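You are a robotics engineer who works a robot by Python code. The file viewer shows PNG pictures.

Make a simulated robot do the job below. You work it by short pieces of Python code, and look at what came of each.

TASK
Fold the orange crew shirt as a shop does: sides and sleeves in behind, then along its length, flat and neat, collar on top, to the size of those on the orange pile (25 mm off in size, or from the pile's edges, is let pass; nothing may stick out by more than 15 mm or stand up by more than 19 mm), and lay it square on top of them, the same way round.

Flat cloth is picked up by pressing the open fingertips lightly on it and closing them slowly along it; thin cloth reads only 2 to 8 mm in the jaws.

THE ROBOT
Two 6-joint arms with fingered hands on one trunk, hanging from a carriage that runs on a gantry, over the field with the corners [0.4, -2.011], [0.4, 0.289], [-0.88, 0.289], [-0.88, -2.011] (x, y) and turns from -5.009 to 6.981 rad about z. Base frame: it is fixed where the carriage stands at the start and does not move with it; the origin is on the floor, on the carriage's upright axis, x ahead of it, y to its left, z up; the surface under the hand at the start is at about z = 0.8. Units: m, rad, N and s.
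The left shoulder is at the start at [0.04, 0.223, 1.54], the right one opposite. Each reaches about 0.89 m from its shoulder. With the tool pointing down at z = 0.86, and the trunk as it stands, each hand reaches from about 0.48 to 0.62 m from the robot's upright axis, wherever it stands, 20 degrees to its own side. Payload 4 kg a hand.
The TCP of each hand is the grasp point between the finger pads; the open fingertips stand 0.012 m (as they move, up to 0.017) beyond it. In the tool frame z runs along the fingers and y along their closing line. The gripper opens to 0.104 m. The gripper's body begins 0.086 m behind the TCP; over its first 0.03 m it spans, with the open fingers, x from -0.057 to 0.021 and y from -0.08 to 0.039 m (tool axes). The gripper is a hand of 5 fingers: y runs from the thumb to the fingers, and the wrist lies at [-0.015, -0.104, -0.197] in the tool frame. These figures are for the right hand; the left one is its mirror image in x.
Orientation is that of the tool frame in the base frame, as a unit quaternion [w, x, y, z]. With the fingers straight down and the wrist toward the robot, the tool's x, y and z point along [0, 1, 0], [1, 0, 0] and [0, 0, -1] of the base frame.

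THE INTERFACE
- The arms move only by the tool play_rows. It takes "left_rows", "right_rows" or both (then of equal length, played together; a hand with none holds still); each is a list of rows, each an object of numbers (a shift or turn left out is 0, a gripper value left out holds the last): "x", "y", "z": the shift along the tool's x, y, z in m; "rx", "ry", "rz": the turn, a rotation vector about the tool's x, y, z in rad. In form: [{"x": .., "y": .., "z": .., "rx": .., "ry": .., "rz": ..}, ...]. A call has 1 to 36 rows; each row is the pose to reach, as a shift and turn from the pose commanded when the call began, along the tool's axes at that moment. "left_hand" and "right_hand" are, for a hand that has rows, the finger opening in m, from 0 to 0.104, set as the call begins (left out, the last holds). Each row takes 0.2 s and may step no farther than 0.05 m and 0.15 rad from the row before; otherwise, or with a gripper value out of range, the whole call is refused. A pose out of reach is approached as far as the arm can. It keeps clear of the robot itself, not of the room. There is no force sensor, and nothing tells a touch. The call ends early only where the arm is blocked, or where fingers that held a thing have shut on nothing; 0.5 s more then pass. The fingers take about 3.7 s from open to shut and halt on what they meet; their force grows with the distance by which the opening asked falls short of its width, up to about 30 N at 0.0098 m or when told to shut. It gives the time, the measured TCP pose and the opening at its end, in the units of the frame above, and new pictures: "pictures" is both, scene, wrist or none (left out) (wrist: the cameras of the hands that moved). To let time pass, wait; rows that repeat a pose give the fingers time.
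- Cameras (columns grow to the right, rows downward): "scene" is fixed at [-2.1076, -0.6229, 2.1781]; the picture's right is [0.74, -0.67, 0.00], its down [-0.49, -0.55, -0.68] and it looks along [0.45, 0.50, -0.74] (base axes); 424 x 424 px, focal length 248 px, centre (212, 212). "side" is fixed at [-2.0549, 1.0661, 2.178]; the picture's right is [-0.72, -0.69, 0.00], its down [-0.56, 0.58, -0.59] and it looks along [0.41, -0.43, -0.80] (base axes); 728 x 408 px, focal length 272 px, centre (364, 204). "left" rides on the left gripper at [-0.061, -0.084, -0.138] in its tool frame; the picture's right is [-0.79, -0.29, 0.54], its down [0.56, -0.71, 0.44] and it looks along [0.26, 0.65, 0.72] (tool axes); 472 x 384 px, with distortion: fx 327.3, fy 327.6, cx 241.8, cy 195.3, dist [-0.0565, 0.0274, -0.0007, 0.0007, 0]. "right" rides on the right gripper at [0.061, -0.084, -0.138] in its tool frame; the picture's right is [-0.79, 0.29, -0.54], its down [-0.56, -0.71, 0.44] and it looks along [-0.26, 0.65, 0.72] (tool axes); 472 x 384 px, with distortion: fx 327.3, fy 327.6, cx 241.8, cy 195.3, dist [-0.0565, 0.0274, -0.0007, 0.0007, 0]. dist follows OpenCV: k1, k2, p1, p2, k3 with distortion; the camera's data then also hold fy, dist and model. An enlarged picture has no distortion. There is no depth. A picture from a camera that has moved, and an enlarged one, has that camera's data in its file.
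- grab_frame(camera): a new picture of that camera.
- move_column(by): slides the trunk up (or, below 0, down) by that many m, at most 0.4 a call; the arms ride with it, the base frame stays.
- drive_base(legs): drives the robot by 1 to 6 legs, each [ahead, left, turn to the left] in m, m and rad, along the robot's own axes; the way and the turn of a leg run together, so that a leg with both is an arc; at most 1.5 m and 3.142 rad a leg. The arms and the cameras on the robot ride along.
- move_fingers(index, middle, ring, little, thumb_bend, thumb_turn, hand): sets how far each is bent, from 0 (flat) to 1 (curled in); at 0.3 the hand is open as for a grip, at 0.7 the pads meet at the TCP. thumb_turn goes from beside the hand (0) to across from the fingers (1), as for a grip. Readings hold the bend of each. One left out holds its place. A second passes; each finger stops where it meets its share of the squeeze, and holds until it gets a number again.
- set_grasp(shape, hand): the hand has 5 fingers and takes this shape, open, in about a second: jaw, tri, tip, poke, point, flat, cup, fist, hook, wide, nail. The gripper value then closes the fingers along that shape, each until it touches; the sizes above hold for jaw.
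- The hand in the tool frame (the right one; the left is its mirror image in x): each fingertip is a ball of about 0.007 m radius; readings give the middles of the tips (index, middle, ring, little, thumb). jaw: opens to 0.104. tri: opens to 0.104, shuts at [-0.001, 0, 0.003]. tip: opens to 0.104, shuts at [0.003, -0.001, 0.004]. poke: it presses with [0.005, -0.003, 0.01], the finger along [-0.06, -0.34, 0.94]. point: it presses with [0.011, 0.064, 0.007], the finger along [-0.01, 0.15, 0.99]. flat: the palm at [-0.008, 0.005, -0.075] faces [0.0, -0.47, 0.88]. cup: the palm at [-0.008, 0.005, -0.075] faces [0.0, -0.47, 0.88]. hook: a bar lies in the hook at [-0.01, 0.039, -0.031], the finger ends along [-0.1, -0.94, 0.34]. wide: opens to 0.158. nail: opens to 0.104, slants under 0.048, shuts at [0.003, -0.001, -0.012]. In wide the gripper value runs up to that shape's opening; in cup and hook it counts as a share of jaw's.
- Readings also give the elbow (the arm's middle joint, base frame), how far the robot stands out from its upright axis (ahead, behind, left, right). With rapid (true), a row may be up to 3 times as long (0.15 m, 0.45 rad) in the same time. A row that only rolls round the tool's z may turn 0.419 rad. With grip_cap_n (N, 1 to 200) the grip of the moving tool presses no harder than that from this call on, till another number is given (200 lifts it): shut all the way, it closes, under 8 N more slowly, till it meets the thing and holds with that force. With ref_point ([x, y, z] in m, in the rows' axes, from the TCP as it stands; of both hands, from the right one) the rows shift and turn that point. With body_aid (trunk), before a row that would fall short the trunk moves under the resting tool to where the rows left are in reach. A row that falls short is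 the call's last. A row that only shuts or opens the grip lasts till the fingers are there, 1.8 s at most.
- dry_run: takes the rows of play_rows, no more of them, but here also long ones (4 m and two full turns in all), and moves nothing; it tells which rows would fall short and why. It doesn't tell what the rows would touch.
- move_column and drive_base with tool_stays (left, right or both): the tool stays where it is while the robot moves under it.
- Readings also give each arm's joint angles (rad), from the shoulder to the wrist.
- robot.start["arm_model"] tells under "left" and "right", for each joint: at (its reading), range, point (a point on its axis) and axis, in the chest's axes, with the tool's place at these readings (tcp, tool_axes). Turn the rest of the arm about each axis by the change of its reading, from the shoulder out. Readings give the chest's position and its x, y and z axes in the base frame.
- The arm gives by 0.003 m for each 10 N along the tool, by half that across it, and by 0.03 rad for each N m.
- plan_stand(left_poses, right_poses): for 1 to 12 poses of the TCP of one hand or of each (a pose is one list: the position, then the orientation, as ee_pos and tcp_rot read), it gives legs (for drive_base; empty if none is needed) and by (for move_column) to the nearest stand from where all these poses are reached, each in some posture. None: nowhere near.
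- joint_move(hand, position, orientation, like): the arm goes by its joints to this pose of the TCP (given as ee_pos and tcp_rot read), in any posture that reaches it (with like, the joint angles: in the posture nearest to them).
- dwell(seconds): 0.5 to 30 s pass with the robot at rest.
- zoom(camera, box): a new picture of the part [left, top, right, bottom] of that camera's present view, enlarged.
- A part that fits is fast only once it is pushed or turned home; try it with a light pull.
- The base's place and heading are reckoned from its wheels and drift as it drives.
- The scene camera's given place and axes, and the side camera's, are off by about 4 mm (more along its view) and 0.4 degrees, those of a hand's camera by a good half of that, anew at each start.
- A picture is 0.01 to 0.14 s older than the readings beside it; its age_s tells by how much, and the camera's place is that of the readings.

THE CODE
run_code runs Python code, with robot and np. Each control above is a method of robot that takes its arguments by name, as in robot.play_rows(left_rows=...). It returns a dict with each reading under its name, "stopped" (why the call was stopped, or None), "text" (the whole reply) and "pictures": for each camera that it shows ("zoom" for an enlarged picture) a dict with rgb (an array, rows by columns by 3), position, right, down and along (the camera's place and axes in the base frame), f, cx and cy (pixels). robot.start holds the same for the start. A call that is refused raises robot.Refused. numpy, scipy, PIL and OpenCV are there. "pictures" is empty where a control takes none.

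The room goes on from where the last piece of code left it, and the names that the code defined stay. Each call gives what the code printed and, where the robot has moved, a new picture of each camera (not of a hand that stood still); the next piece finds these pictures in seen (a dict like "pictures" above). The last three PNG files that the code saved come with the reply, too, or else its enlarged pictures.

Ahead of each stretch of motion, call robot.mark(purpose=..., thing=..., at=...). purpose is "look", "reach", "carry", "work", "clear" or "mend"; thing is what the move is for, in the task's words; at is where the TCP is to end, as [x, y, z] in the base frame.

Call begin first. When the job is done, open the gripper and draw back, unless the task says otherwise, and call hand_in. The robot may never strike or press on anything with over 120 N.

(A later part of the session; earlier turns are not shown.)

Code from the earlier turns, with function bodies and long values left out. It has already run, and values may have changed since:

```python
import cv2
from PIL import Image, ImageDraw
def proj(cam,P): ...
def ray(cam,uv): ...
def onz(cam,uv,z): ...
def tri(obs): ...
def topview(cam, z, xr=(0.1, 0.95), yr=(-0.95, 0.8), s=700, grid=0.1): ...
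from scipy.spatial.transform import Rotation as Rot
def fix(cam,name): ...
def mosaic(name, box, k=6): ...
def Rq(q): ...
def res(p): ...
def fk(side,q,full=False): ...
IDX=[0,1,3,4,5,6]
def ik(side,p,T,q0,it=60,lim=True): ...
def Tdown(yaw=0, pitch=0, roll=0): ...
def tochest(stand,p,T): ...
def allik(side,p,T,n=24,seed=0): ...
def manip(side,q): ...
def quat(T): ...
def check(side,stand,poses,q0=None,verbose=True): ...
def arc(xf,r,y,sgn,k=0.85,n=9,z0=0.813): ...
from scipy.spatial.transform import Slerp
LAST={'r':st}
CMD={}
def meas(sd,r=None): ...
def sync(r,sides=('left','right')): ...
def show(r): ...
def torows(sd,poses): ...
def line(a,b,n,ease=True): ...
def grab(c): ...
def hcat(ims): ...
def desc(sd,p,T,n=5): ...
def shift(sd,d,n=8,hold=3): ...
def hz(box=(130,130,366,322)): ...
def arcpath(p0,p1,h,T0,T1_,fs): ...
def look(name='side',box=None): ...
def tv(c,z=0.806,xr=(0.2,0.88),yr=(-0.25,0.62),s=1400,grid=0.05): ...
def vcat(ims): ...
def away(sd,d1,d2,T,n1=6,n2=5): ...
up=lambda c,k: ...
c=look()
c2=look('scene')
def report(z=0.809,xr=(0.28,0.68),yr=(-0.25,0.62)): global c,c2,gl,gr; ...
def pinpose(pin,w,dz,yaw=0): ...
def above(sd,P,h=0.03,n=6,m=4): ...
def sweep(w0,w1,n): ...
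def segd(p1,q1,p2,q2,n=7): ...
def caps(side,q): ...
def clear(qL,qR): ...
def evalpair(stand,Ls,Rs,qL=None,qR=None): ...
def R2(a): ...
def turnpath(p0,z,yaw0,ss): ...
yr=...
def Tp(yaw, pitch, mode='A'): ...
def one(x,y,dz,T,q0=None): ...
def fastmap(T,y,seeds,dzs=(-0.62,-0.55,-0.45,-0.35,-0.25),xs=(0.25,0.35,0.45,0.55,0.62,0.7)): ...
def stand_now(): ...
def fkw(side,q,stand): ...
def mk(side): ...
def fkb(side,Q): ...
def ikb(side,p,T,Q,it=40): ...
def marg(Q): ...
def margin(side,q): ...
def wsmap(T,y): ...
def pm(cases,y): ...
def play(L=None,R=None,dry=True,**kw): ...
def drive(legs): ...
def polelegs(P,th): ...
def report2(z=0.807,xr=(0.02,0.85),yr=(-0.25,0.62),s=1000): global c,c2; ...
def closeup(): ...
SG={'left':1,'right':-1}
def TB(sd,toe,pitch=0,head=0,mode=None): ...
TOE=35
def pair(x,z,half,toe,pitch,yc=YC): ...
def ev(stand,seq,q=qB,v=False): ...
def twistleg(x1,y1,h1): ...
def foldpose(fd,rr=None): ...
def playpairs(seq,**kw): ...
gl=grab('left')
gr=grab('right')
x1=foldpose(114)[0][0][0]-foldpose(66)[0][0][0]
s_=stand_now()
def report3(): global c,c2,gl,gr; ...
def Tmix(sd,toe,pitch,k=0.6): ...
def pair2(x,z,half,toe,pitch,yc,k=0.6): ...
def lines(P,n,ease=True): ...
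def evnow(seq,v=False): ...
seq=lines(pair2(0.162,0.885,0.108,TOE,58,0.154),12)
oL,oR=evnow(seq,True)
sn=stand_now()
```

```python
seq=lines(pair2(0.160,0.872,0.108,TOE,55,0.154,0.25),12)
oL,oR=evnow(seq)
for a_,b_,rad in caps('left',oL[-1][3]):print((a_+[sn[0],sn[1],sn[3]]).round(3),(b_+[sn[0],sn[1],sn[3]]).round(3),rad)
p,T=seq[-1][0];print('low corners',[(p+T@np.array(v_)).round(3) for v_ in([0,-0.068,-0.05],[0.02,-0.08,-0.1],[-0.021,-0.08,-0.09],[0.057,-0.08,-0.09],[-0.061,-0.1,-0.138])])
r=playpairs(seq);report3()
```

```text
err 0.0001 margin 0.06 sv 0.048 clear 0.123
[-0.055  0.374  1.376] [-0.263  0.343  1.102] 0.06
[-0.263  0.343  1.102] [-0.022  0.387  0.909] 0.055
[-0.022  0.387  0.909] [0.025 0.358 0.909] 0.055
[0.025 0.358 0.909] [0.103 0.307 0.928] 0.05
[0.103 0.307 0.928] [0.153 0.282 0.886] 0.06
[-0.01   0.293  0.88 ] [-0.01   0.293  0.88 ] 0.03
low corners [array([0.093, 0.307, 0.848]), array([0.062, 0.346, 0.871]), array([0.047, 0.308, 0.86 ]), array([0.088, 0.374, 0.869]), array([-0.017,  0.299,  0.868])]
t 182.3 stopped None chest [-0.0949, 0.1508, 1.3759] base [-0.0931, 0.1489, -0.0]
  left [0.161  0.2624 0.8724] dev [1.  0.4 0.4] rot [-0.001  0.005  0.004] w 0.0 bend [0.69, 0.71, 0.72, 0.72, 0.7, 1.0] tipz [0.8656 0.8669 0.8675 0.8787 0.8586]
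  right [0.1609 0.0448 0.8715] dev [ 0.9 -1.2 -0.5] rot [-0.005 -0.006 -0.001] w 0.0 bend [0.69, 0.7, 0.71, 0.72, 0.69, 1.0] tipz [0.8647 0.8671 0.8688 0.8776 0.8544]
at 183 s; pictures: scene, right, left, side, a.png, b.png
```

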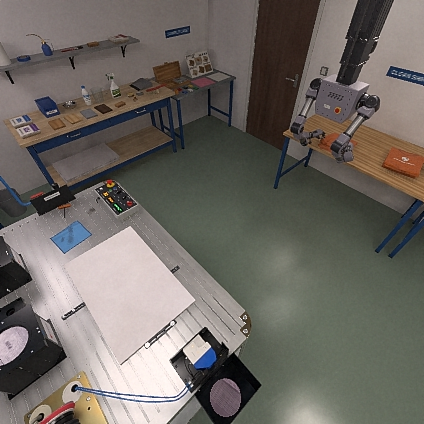

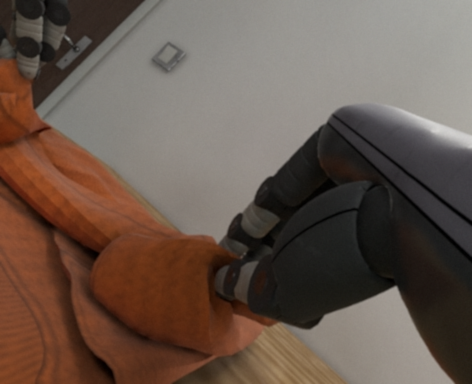

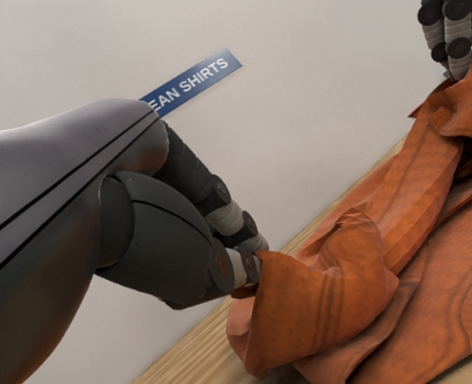

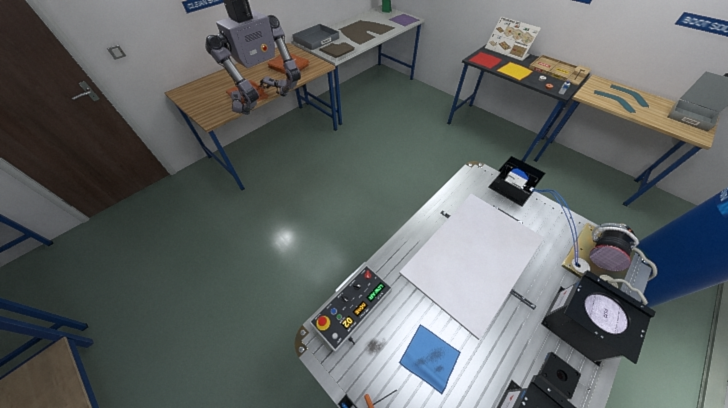

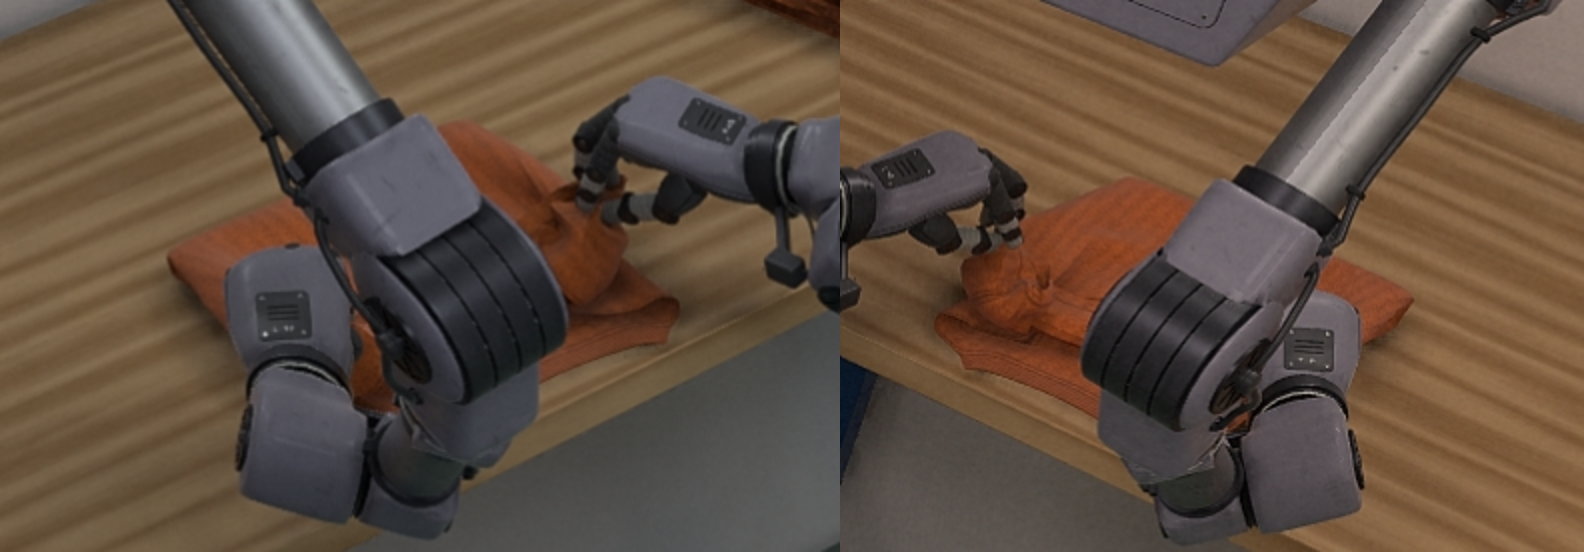

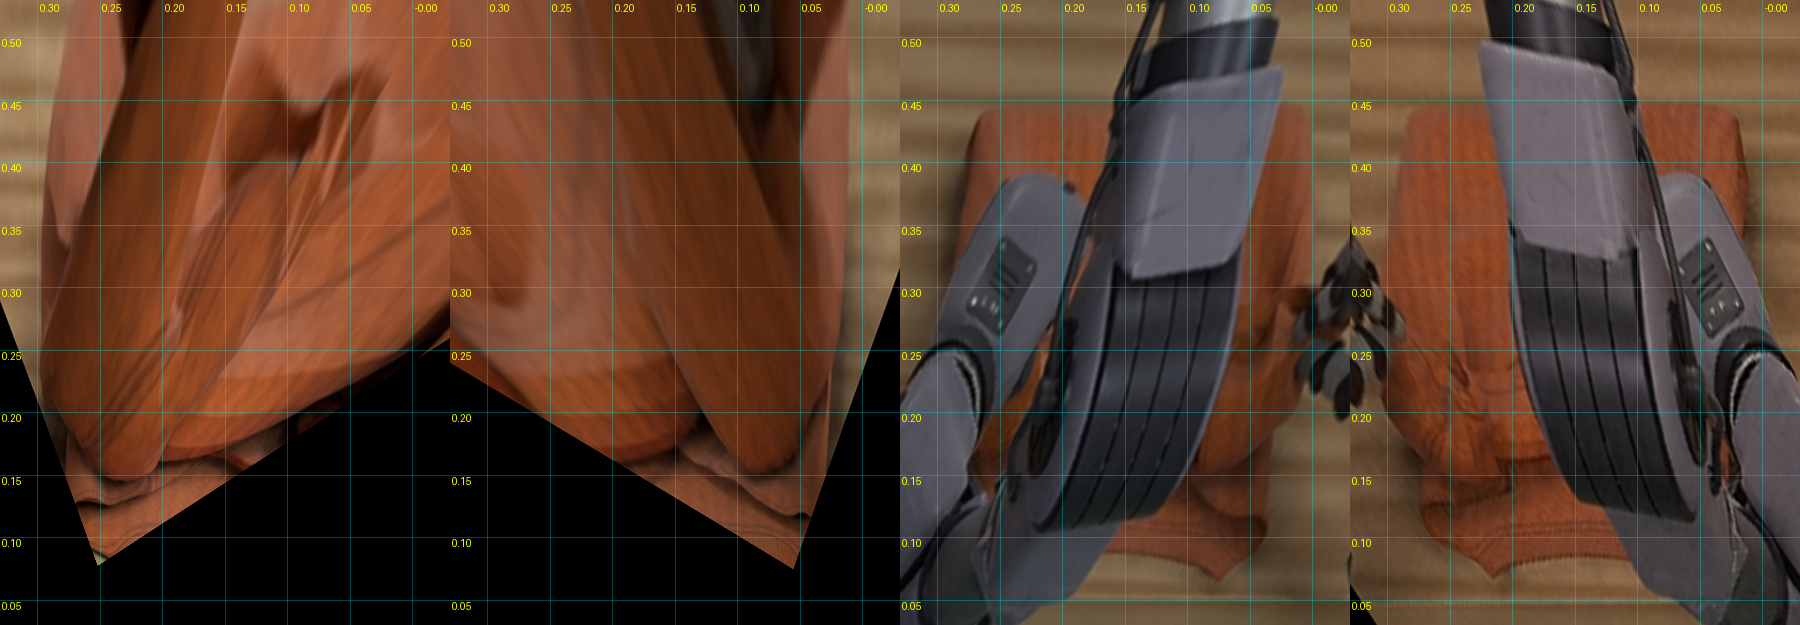

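```python
seq=lines(pair2(0.135,0.845,0.109,TOE,50,0.154,0.25),6);evnow(seq)
r=playpairs(seq);report3();Image.open('a.png').save('d.png')
hcat([Image.fromarray(x['rgb']).resize((708,576),Image.BICUBIC) for x in(gl,gr)]).save('c.png')
```

```text
err 0.0001 margin 0.06 sv 0.111 clear 0.136
t 184.3 stopped None chest [-0.0949, 0.1509, 1.3759] base [-0.0931, 0.149, -0.0]
  left [0.1363 0.2636 0.845 ] dev [1.3 0.6 0. ] rot [-0.    -0.001 -0.   ] w 0.0 bend [0.69, 0.71, 0.72, 0.72, 0.7, 1.0] tipz [0.8377 0.8391 0.8401 0.8518 0.8314]
  right [0.1359 0.0439 0.8444] dev [ 0.9 -1.1 -0.6] rot [-0.007 -0.005  0.006] w 0.0 bend [0.69, 0.7, 0.71, 0.72, 0.69, 1.0] tipz [0.837  0.8392 0.8413 0.851  0.8277]
at 184 s; pictures: scene, right, left, side, b.png, d.png, c.png
```

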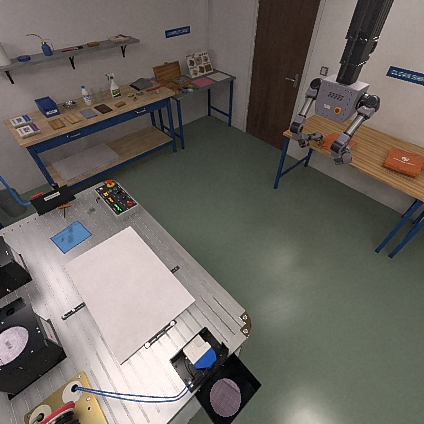

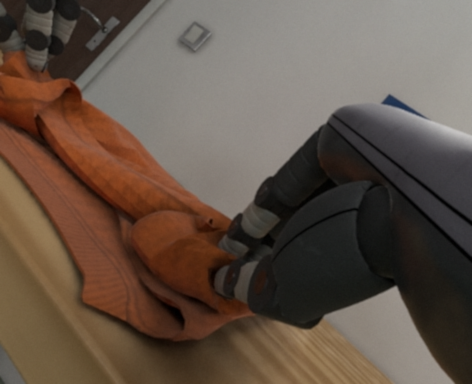

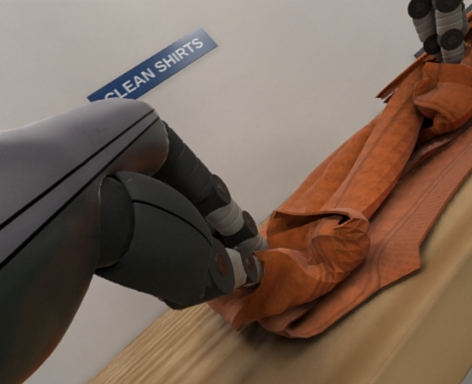

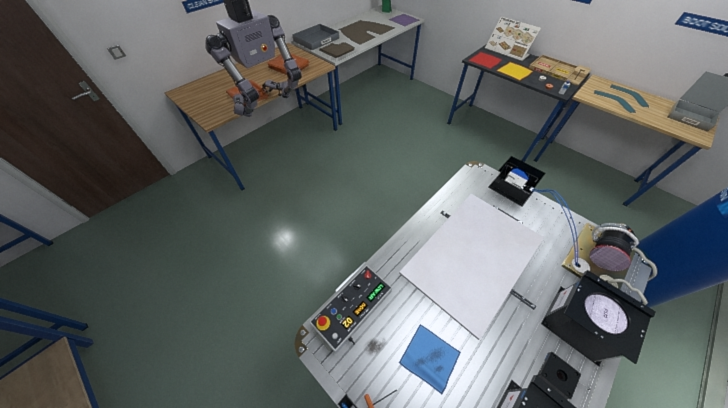

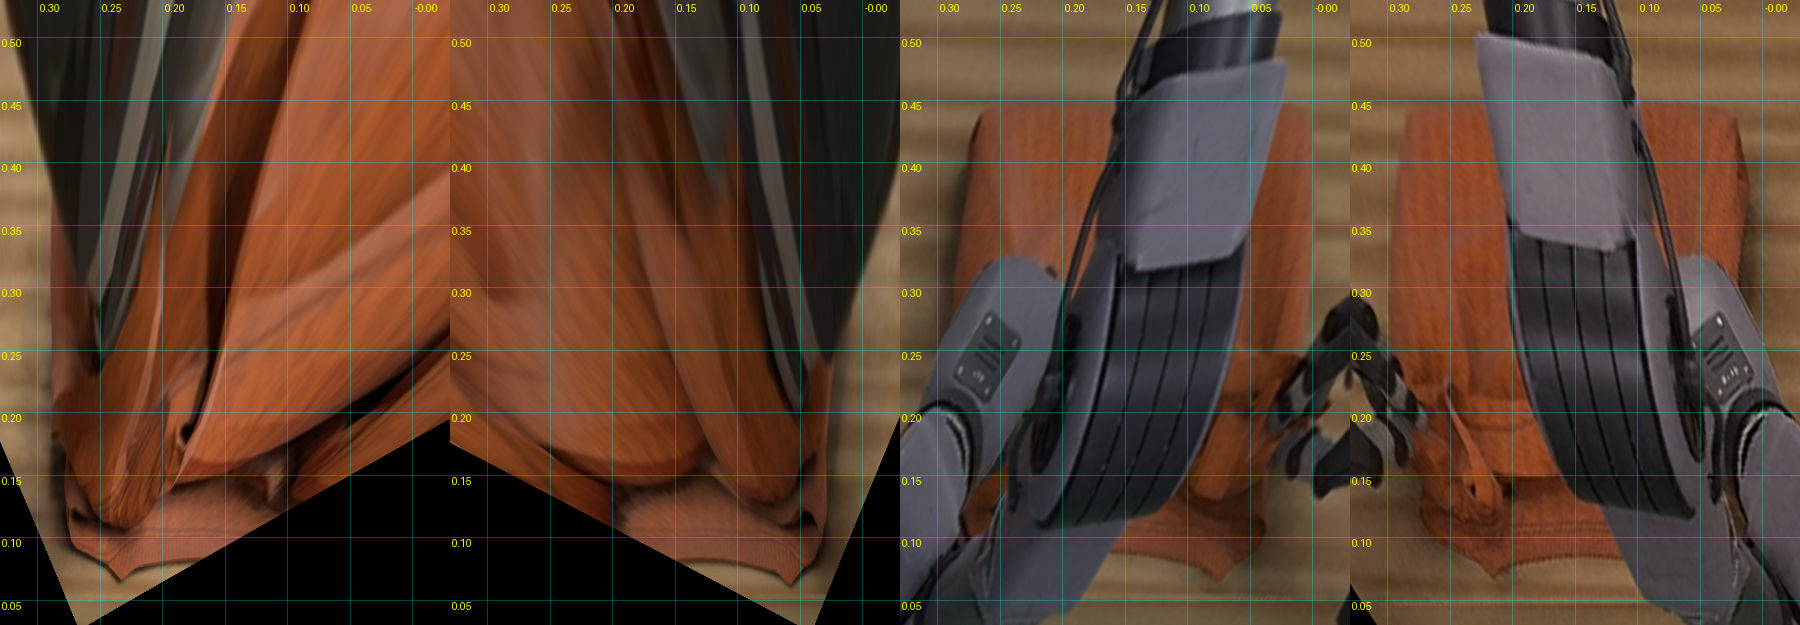

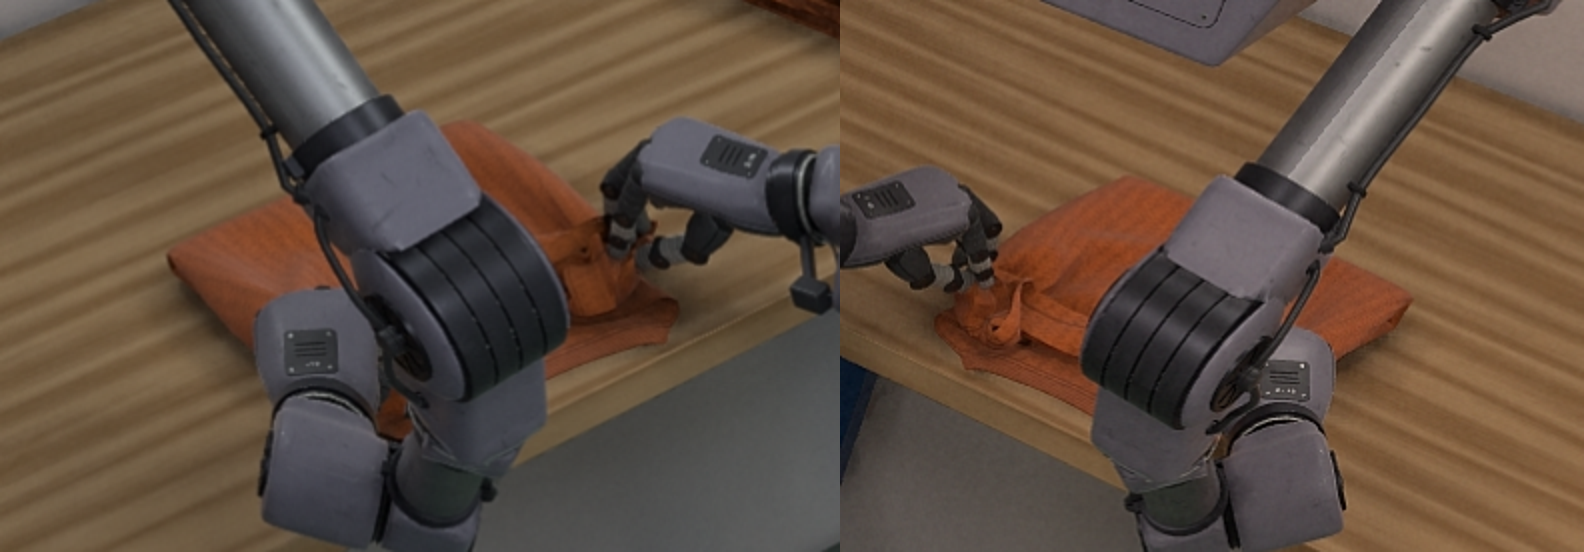

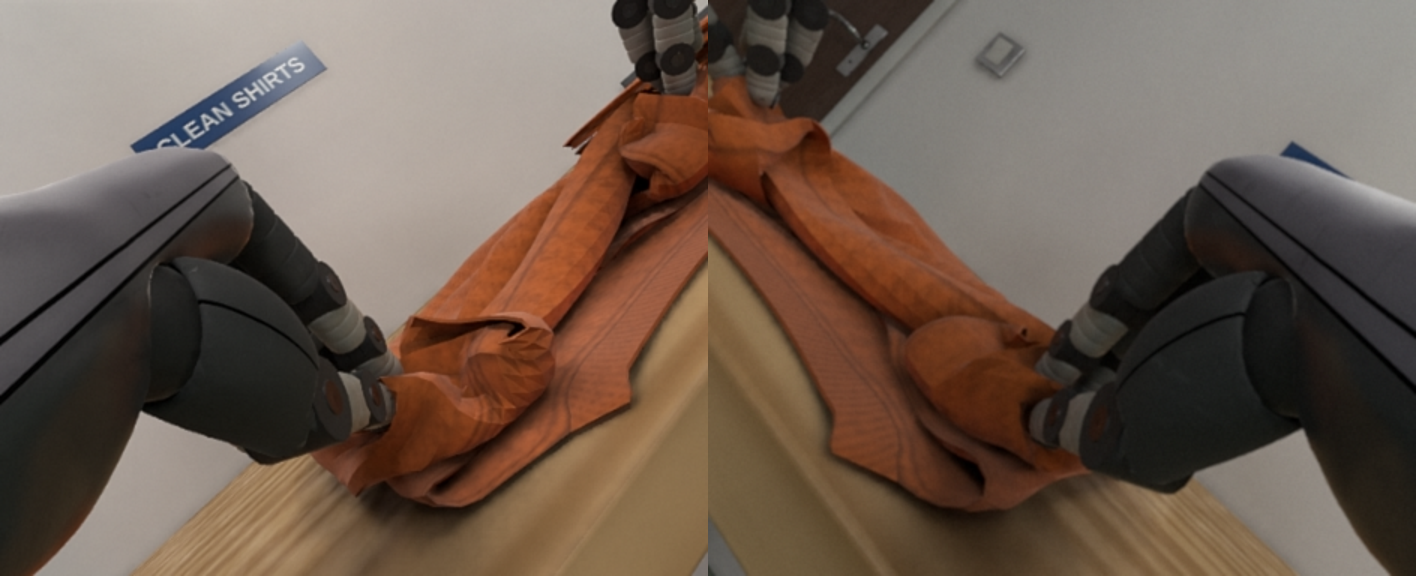

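```python
robot.mark(purpose='clear',thing='orange crew shirt: let go of the hem',at=[0.2,0.235,0.92])
def chain(P0,steps):
    out=[];cur=P0
    for P,n,e in steps:
        out+=list(zip(line(cur[0],P[0],n,e),line(cur[1],P[1],n,e)));cur=P
    return out
def now():return [CMD['left'],CMD['right']]
seq=chain(now(),[(pair2(0.131,0.849,0.109,TOE,50,0.154,0.25),5,False),(pair2(0.098,0.882,0.12,TOE,45,0.154,0.25),3,False),(pair2(0.13,0.925,0.11,TOE,25,0.154,0.1),4,False),(pair2(0.19,0.925,0.10,TOE,5,0.154,0),5,False)])
evnow(seq)
r=playpairs(seq,lh=0.03,rh=0.03);report3()
hcat([Image.fromarray(x['rgb']).resize((944,768),Image.BICUBIC) for x in(gl,gr)]).save('c.png')
```

```text
err 0.0001 margin 0.06 sv 0.044 clear 0.107
t 188.2 stopped None chest [-0.0951, 0.1509, 1.3759] base [-0.093, 0.1489, -0.0]
  left [0.1905 0.2544 0.9254] dev [0.5 0.4 0.4] rot [-0.002  0.002  0.001] w 0.0315 bend [0.59, 0.58, 0.58, 0.59, 0.58, 1.0] tipz [0.916  0.9163 0.9203 0.9324 0.9129]
  right [0.1903 0.054  0.9243] dev [ 0.3  0.  -0.7] rot [-0.008 -0.003  0.003] w 0.0267 bend [0.58, 0.58, 0.59, 0.59, 0.6, 1.0] tipz [0.9157 0.9153 0.9195 0.9323 0.9126]
at 188 s; pictures: scene, right, left, side, a.png, b.png, c.png
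```

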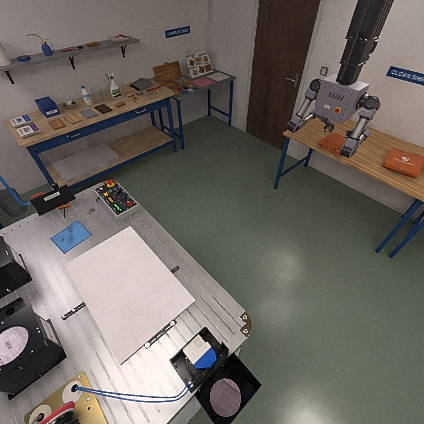

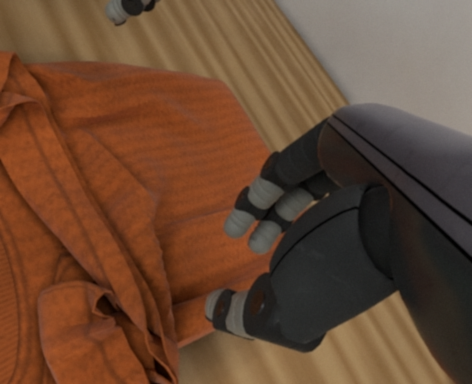

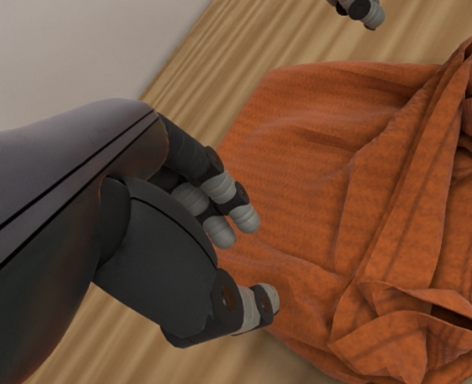

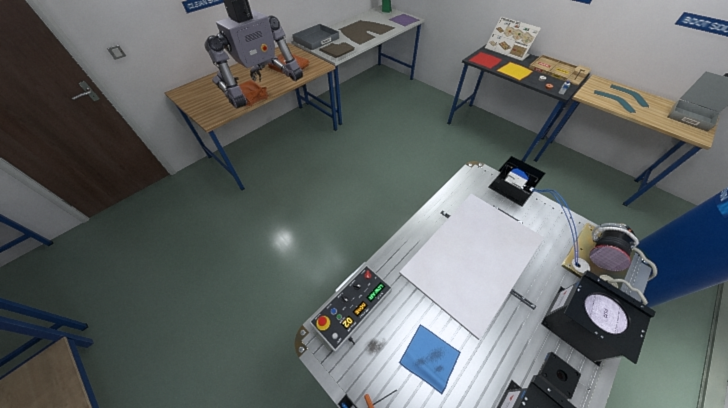

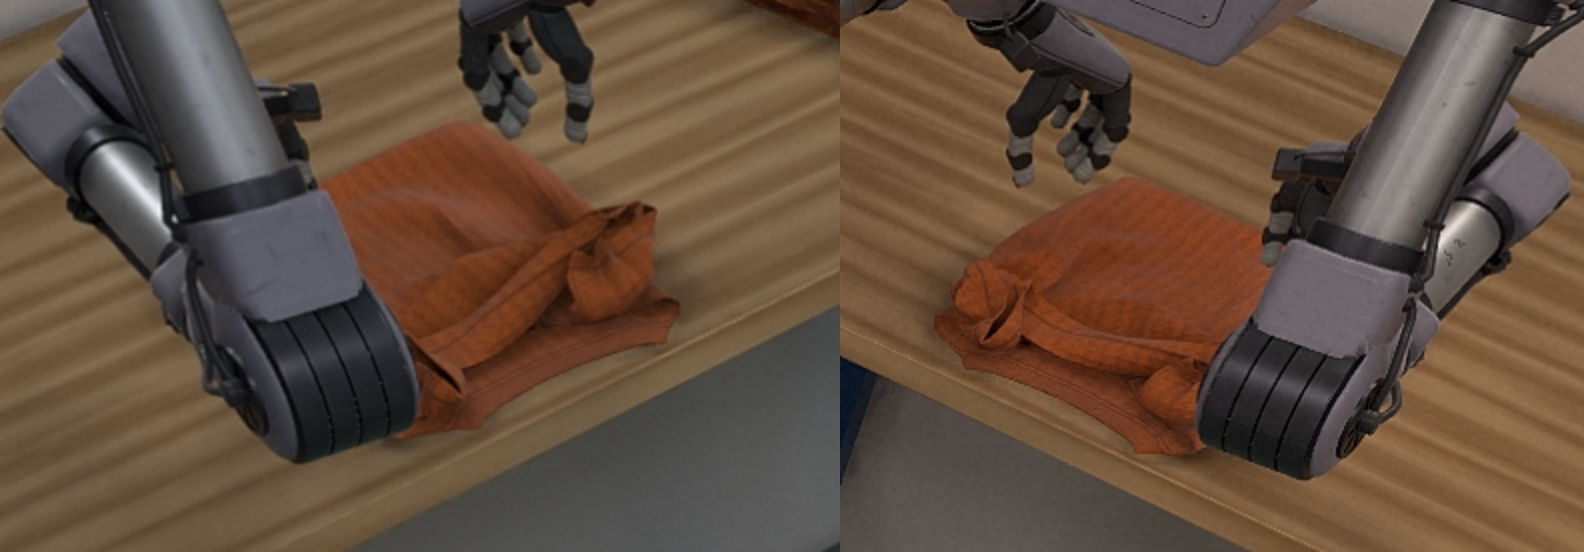

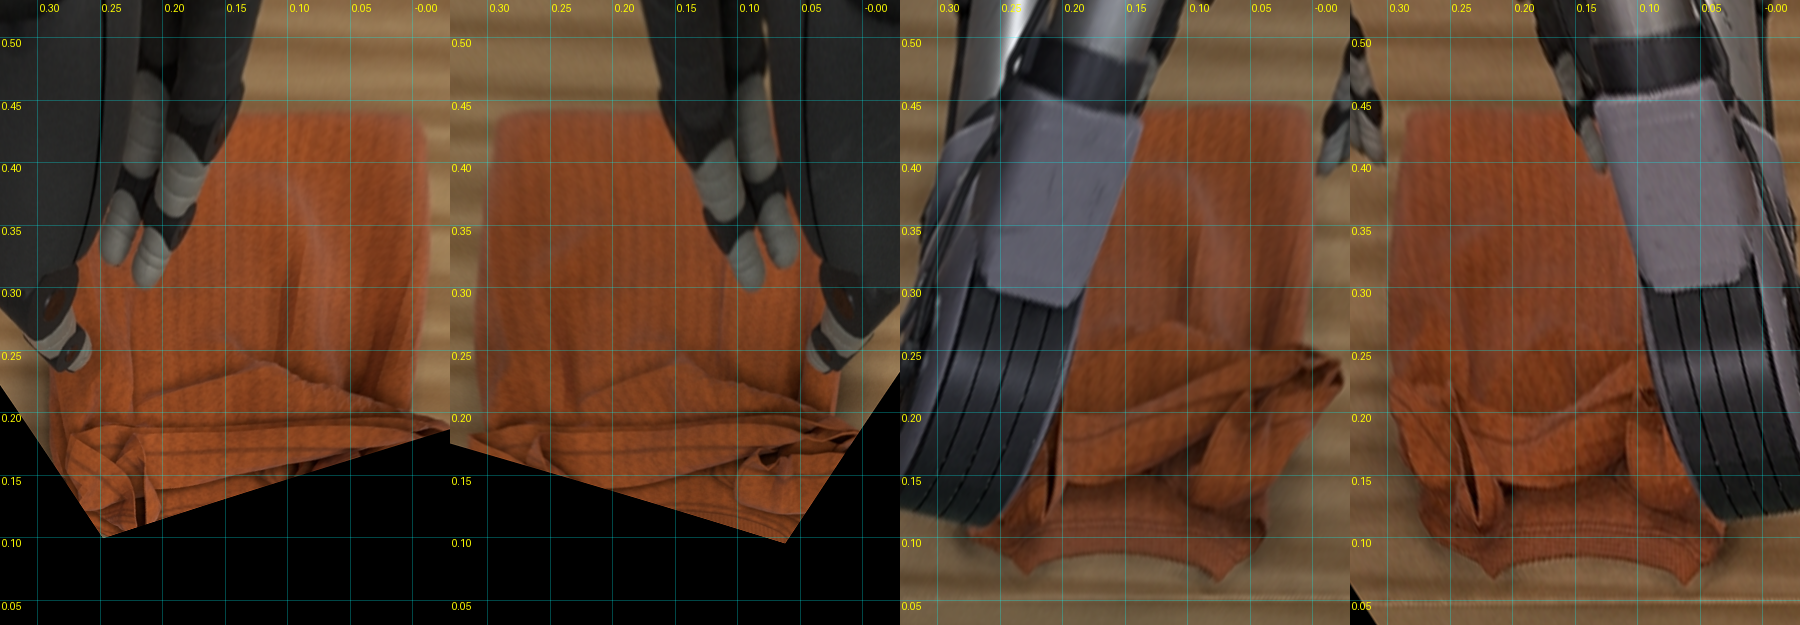

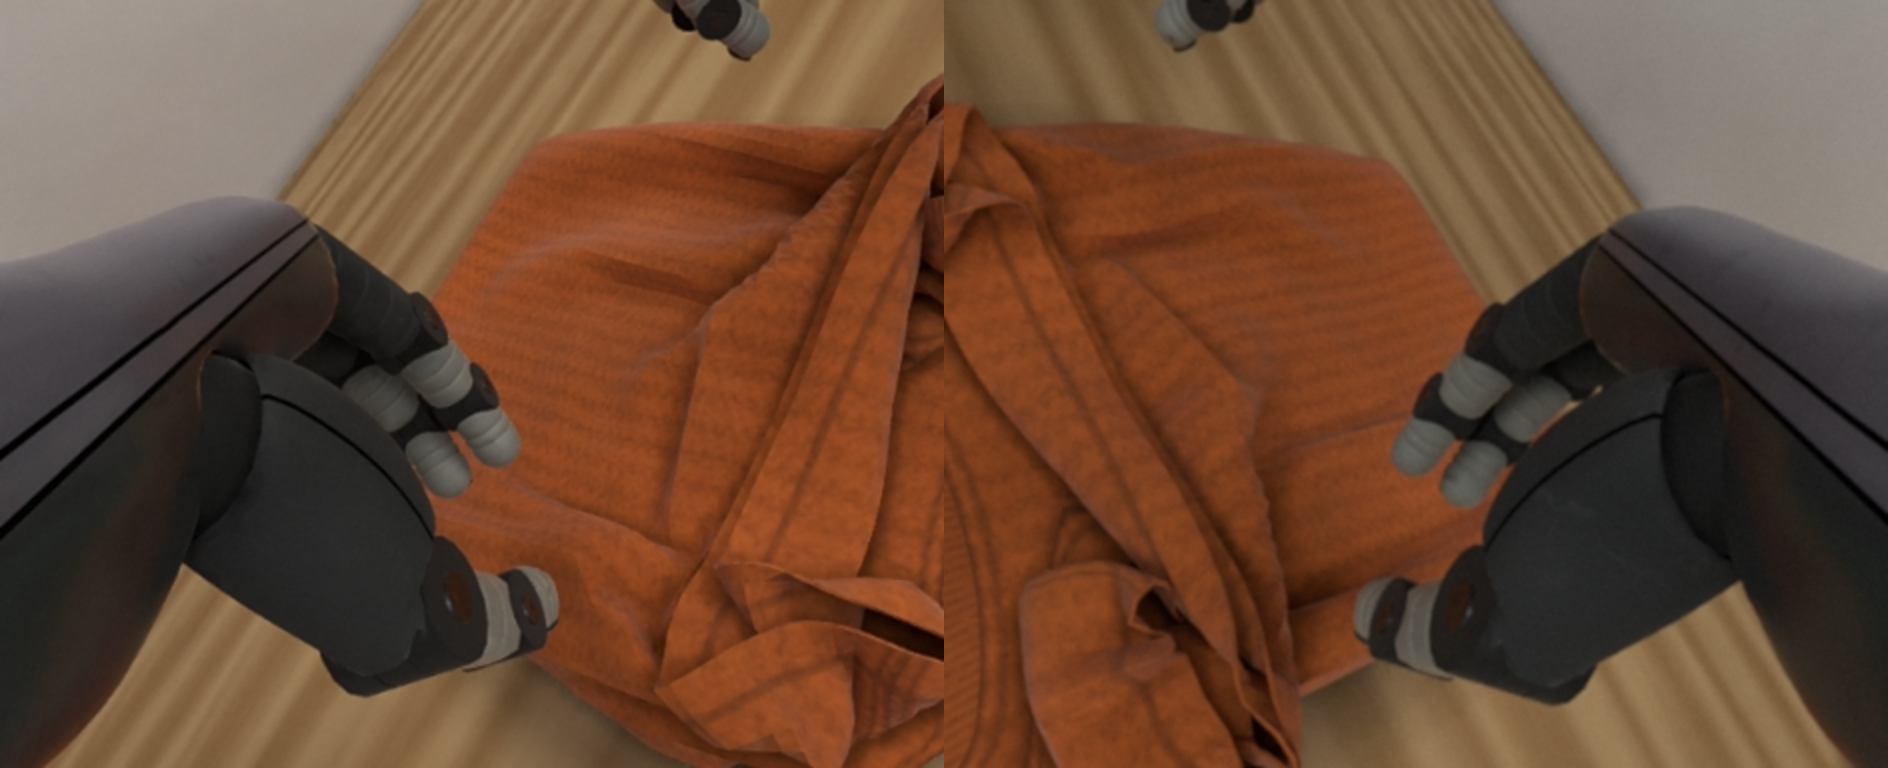

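```python
from scipy import ndimage as ndi
import matplotlib
from matplotlib import cm
def warp(cam,z,xr,yr,s):
    H=int((xr[1]-xr[0])*s);W=int((yr[1]-yr[0])*s)
    X=xr[1]-(np.arange(H)+.5)/s;Y=yr[1]-(np.arange(W)+.5)/s
    P=np.stack(list(np.meshgrid(X,Y,indexing='ij'))+[np.broadcast_to(z,(H,W))],-1)
    uv,dep=proj(cam,P);h,w=cam['rgb'].shape[:2]
    ok=(dep>0.02)&(uv[...,0]>1)&(uv[...,1]>1)&(uv[...,0]<w-1)&(uv[...,1]<h-1)
    im=cv2.remap(cam['rgb'],(uv[...,0]-.5).astype('f4'),(uv[...,1]-.5).astype('f4'),cv2.INTER_LINEAR).astype('f4')
    return im,ok
def heightmap(cams,xr,yr,zs,s=1000,sig=4,smooth=3):
    C=[]
    for z in zs:
        G=[];O=[]
        for cam in cams:
            im,ok=warp(cam,z,xr,yr,s);g=np.log(im[...,0]+im[...,1]+10);g=cv2.GaussianBlur(g,(0,0),0.7)-cv2.GaussianBlur(g,(0,0),4)
            ok=ok&(im[...,0]>1.25*im[...,2]+5);G.append(g);O.append(ok)
        num=0;den=0
        for i in range(len(cams)):
            for j in range(i):
                B_=lambda a:cv2.GaussianBlur(a,(0,0),sig)
                n=B_(G[i]*G[j])/np.sqrt(B_(G[i]**2)*B_(G[j]**2)+1e-9);w=(O[i]&O[j]).astype('f4');num=num+n*w;den=den+w
        C.append(cv2.GaussianBlur((num/np.maximum(den,1)).astype('f4'),(0,0),smooth))
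    C=np.array(C);k=C.argmax(0);return zs[k],C.max(0)
def showh(Z,Cf,xr,yr,lo,hi,k=2,thr=0.3):
    im=(matplotlib.colormaps['turbo']((Z-lo)/(hi-lo))[...,:3]*255*(Cf>thr)[...,None]).astype('u1')
    im=Image.fromarray(im).resize((Z.shape[1]*k,Z.shape[0]*k),Image.NEAREST);D=ImageDraw.Draw(im);s=im.size[0]/(yr[1]-yr[0])
    for x in np.arange(np.ceil(xr[0]/.025)*.025,xr[1],.025):
        D.text((0,(xr[1]-x)*s-5),'%.3f'%x,fill=(255,255,255))
        for y in np.arange(np.ceil(yr[0]/.025)*.025,yr[1],.025):
            i=int((xr[1]-x)*s/k);j=int((yr[1]-y)*s/k)
            if 0<=i<Z.shape[0] and 20<j<Z.shape[1] and Cf[i,j]>thr:D.text((j*k-5,i*k-5),'%d'%round((Z[i,j]-0.8)*1000),fill=(0,0,0))
    for y in np.arange(np.ceil(yr[0]/.05)*.05,yr[1],.05):D.text(((yr[1]-y)*s-10,0),'%.2f'%y,fill=(255,255,255))
    return im
xr=(0.05,0.47);yr=(-0.02,0.33)
Z,Cf=heightmap([gl,gr],xr,yr,np.arange(0.798,0.865,0.001))
Z2,Cf2=heightmap([c,c2],xr,yr,np.arange(0.798,0.865,0.001),sig=5)
hcat([showh(Z,Cf,xr,yr,0.8,0.86),showh(Z2,Cf2,xr,yr,0.8,0.86)]).save('a.png')
hcat([topview(g,0.825,(0.08,0.3),(-0.02,0.32),2600,0.05) for g in(gl,gr)]).save('b.png')
```

```text
Traceback (most recent call last):
  File "code56", line 3, in <module>
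    import matplotlib
ModuleNotFoundError: No module named 'matplotlib'
at 188 s; pictures: none, as the robot has not moved
```

```python
def warp(cam,z,xr,yr,s):
    H=int((xr[1]-xr[0])*s);W=int((yr[1]-yr[0])*s)
    X=xr[1]-(np.arange(H)+.5)/s;Y=yr[1]-(np.arange(W)+.5)/s
    P=np.stack(list(np.meshgrid(X,Y,indexing='ij'))+[np.broadcast_to(z,(H,W))],-1)
    uv,dep=proj(cam,P);h,w=cam['rgb'].shape[:2]
    ok=(dep>0.02)&(uv[...,0]>1)&(uv[...,1]>1)&(uv[...,0]<w-1)&(uv[...,1]<h-1)
    im=cv2.remap(cam['rgb'],(uv[...,0]-.5).astype('f4'),(uv[...,1]-.5).astype('f4'),cv2.INTER_LINEAR).astype('f4')
    return im,ok
def heightmap(cams,xr,yr,zs,s=1000,sig=4,smooth=3):
    C=[]
    for z in zs:
        G=[];O=[]
        for cam in cams:
            im,ok=warp(cam,z,xr,yr,s);g=np.log(im[...,0]+im[...,1]+10);g=cv2.GaussianBlur(g,(0,0),0.7)-cv2.GaussianBlur(g,(0,0),4)
            g=np.clip(g,-0.04,0.04)
            ok=ok&(im[...,0]>1.25*im[...,2]+5);G.append(g);O.append(ok)
        num=0;den=0
        for i in range(len(cams)):
            for j in range(i):
                B_=lambda a:cv2.GaussianBlur(a,(0,0),sig)
                n=B_(G[i]*G[j])/np.sqrt(B_(G[i]**2)*B_(G[j]**2)+1e-9);w=(O[i]&O[j]).astype('f4');num=num+n*w;den=den+w
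        C.append(cv2.GaussianBlur((num/np.maximum(den,1)).astype('f4'),(0,0),smooth))
    C=np.array(C);k=C.argmax(0);return zs[k],C.max(0)
def showh(Z,Cf,xr,yr,lo,hi,k=2,thr=0.3):
    im=cv2.applyColorMap((np.clip((Z-lo)/(hi-lo),0,1)*255).astype('u1'),cv2.COLORMAP_TURBO)[...,::-1]*(Cf>thr)[...,None]
    im=Image.fromarray(im.astype('u1')).resize((Z.shape[1]*k,Z.shape[0]*k),Image.NEAREST);D=ImageDraw.Draw(im);s=im.size[0]/(yr[1]-yr[0])
    for x in np.arange(np.ceil(xr[0]/.025)*.025,xr[1],.025):
        D.text((0,(xr[1]-x)*s-5),'%.3f'%x,fill=(255,255,255))
        for y in np.arange(np.ceil(yr[0]/.025)*.025,yr[1],.025):
            i=int((xr[1]-x)*s/k);j=int((yr[1]-y)*s/k)
            if 0<=i<Z.shape[0] and 20<j<Z.shape[1] and Cf[i,j]>thr:D.text((j*k-5,i*k-5),'%d'%round((Z[i,j]-0.8)*1000),fill=(0,0,0))
    for y in np.arange(np.ceil(yr[0]/.05)*.05,yr[1],.05):D.text(((yr[1]-y)*s-10,0),'%.2f'%y,fill=(255,255,255))
    return im
xr=(0.05,0.47);yr=(-0.02,0.33)
Z,Cf=heightmap([gl,gr],xr,yr,np.arange(0.798,0.865,0.001))
Z2,Cf2=heightmap([c,c2],xr,yr,np.arange(0.798,0.865,0.001),sig=5)
hcat([showh(Z,Cf,xr,yr,0.8,0.86),showh(Z2,Cf2,xr,yr,0.8,0.86)]).save('a.png')
hcat([topview(g,0.825,(0.08,0.3),(-0.02,0.32),2600,0.05) for g in(gl,gr)]).save('b.png')
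```

```text
at 188 s; pictures: a.png, b.png
```

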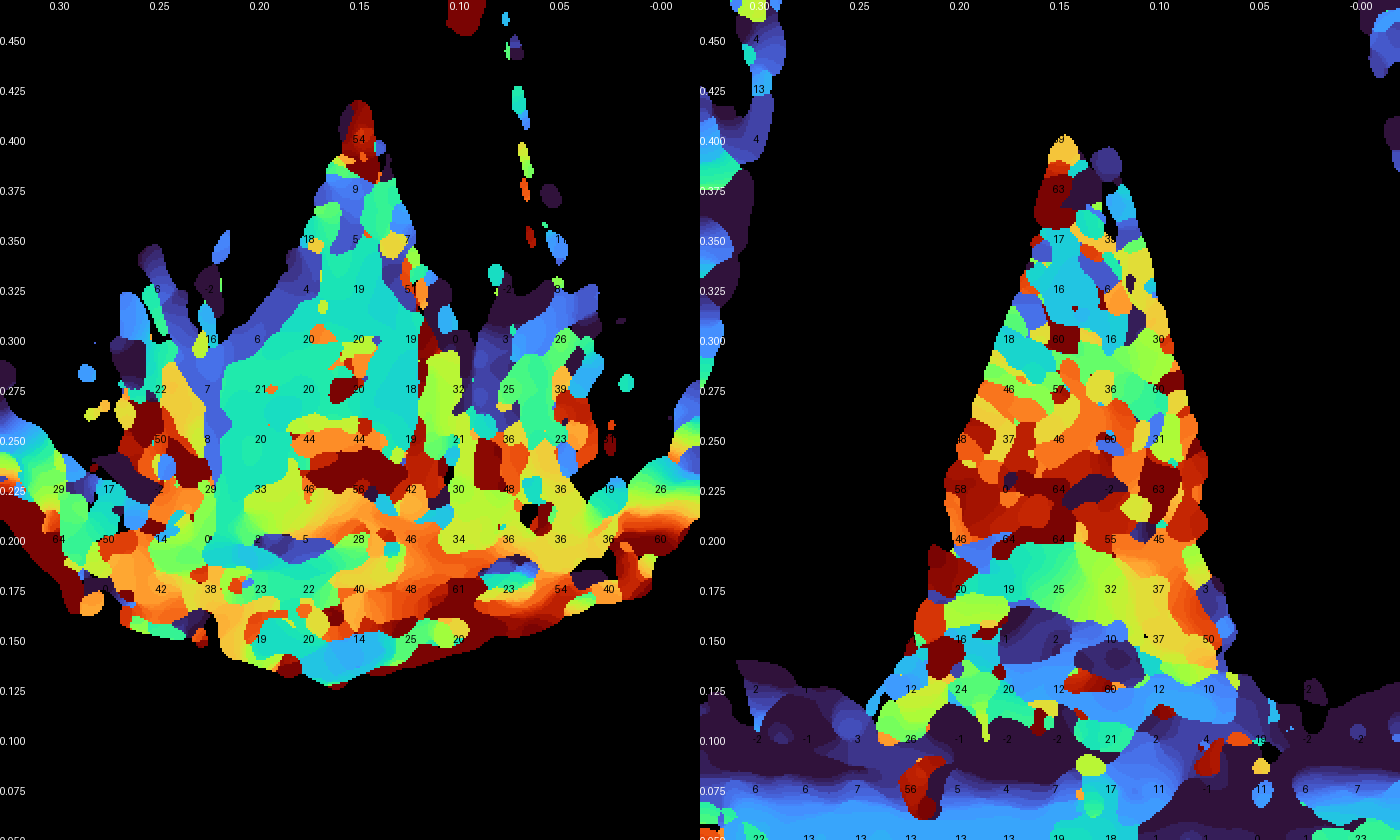

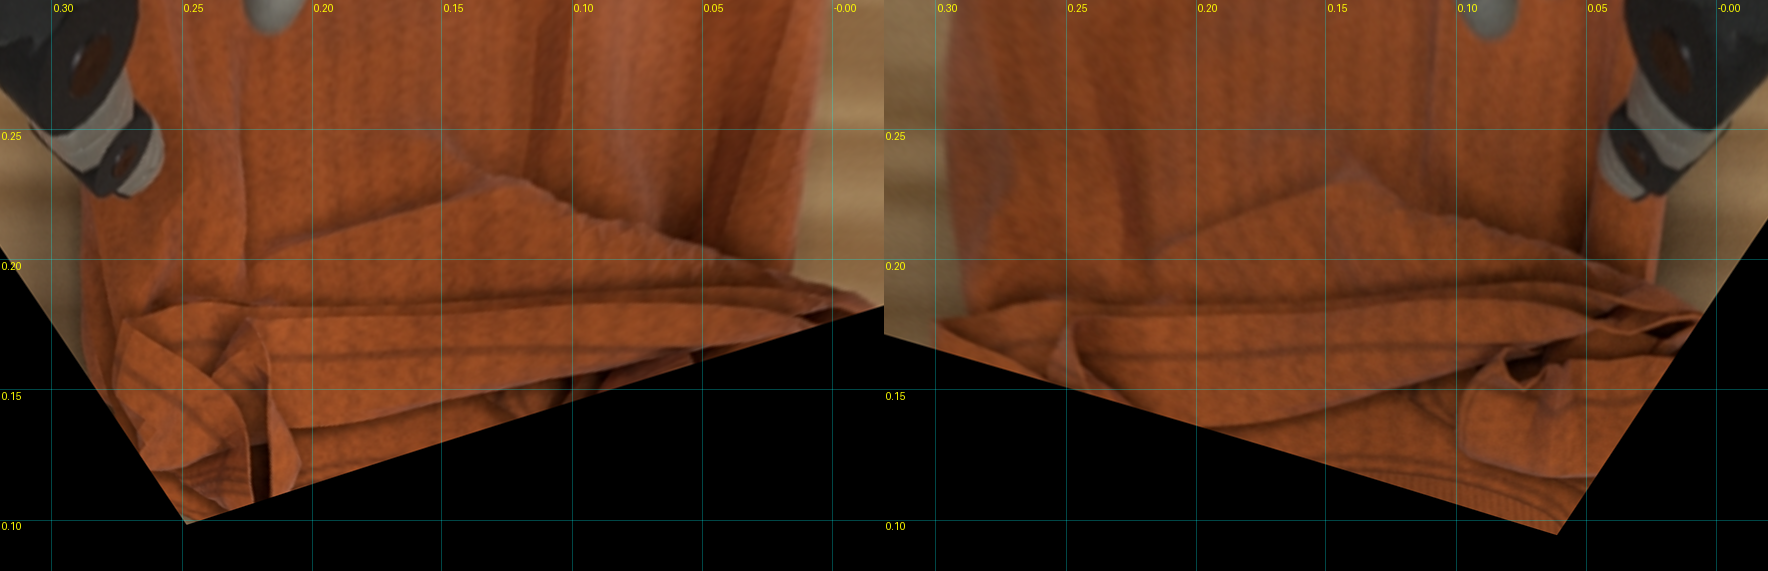

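```python
robot.mark(purpose='mend',thing='orange crew shirt: stroke the rolled hem out',at=[0.11,0.265,0.824])
def fpose(sd,tip,w,toe=30,pitch=-2):
    # pose that puts the spot between index and middle fingertips (their underside) at tip
    T=TB(sd,toe,pitch,mode='A');return (np.array(tip)+[0,0,0.007]-T@np.array([0,w/2+0.007,0.004]),T)
def fp(x,z,half,w=0.09,yc=0.152,**k):return [fpose(sd,[x,yc+SG[sd]*half,z],w,**k) for sd in('left','right')]
seq=chain(now(),[(fp(0.245,0.865,0.08),8,True),(fp(0.24,0.814,0.08),4,True),(fp(0.16,0.814,0.083),8,True)])
evnow(seq)
r=playpairs(seq,lh=0.09,rh=0.09);report3()
hcat([Image.fromarray(x['rgb']).resize((944,768),Image.BICUBIC) for x in(gl,gr)]).save('c.png')
```

```text
err 0.0001 margin 0.05 sv 0.098 clear 0.107
t 192.7 stopped None chest [-0.0948, 0.1509, 1.3759] base [-0.0931, 0.149, -0.0]
  left [0.1168 0.2614 0.8275] dev [1.7 0.5 0.7] rot [-0.002 -0.005 -0.004] w 0.0897 bend [0.35, 0.35, 0.36, 0.38, 0.36, 0.98] tipz [0.8148 0.8153 0.818  0.8333 0.8196]
  right [0.1166 0.0421 0.8262] dev [ 1.5 -1.  -0.6] rot [ 0.    -0.004  0.004] w 0.0915 bend [0.34, 0.35, 0.35, 0.37, 0.35, 0.98] tipz [0.8132 0.8137 0.8175 0.8334 0.8183]
at 193 s; pictures: scene, right, left, side, a.png, b.png, c.png
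```

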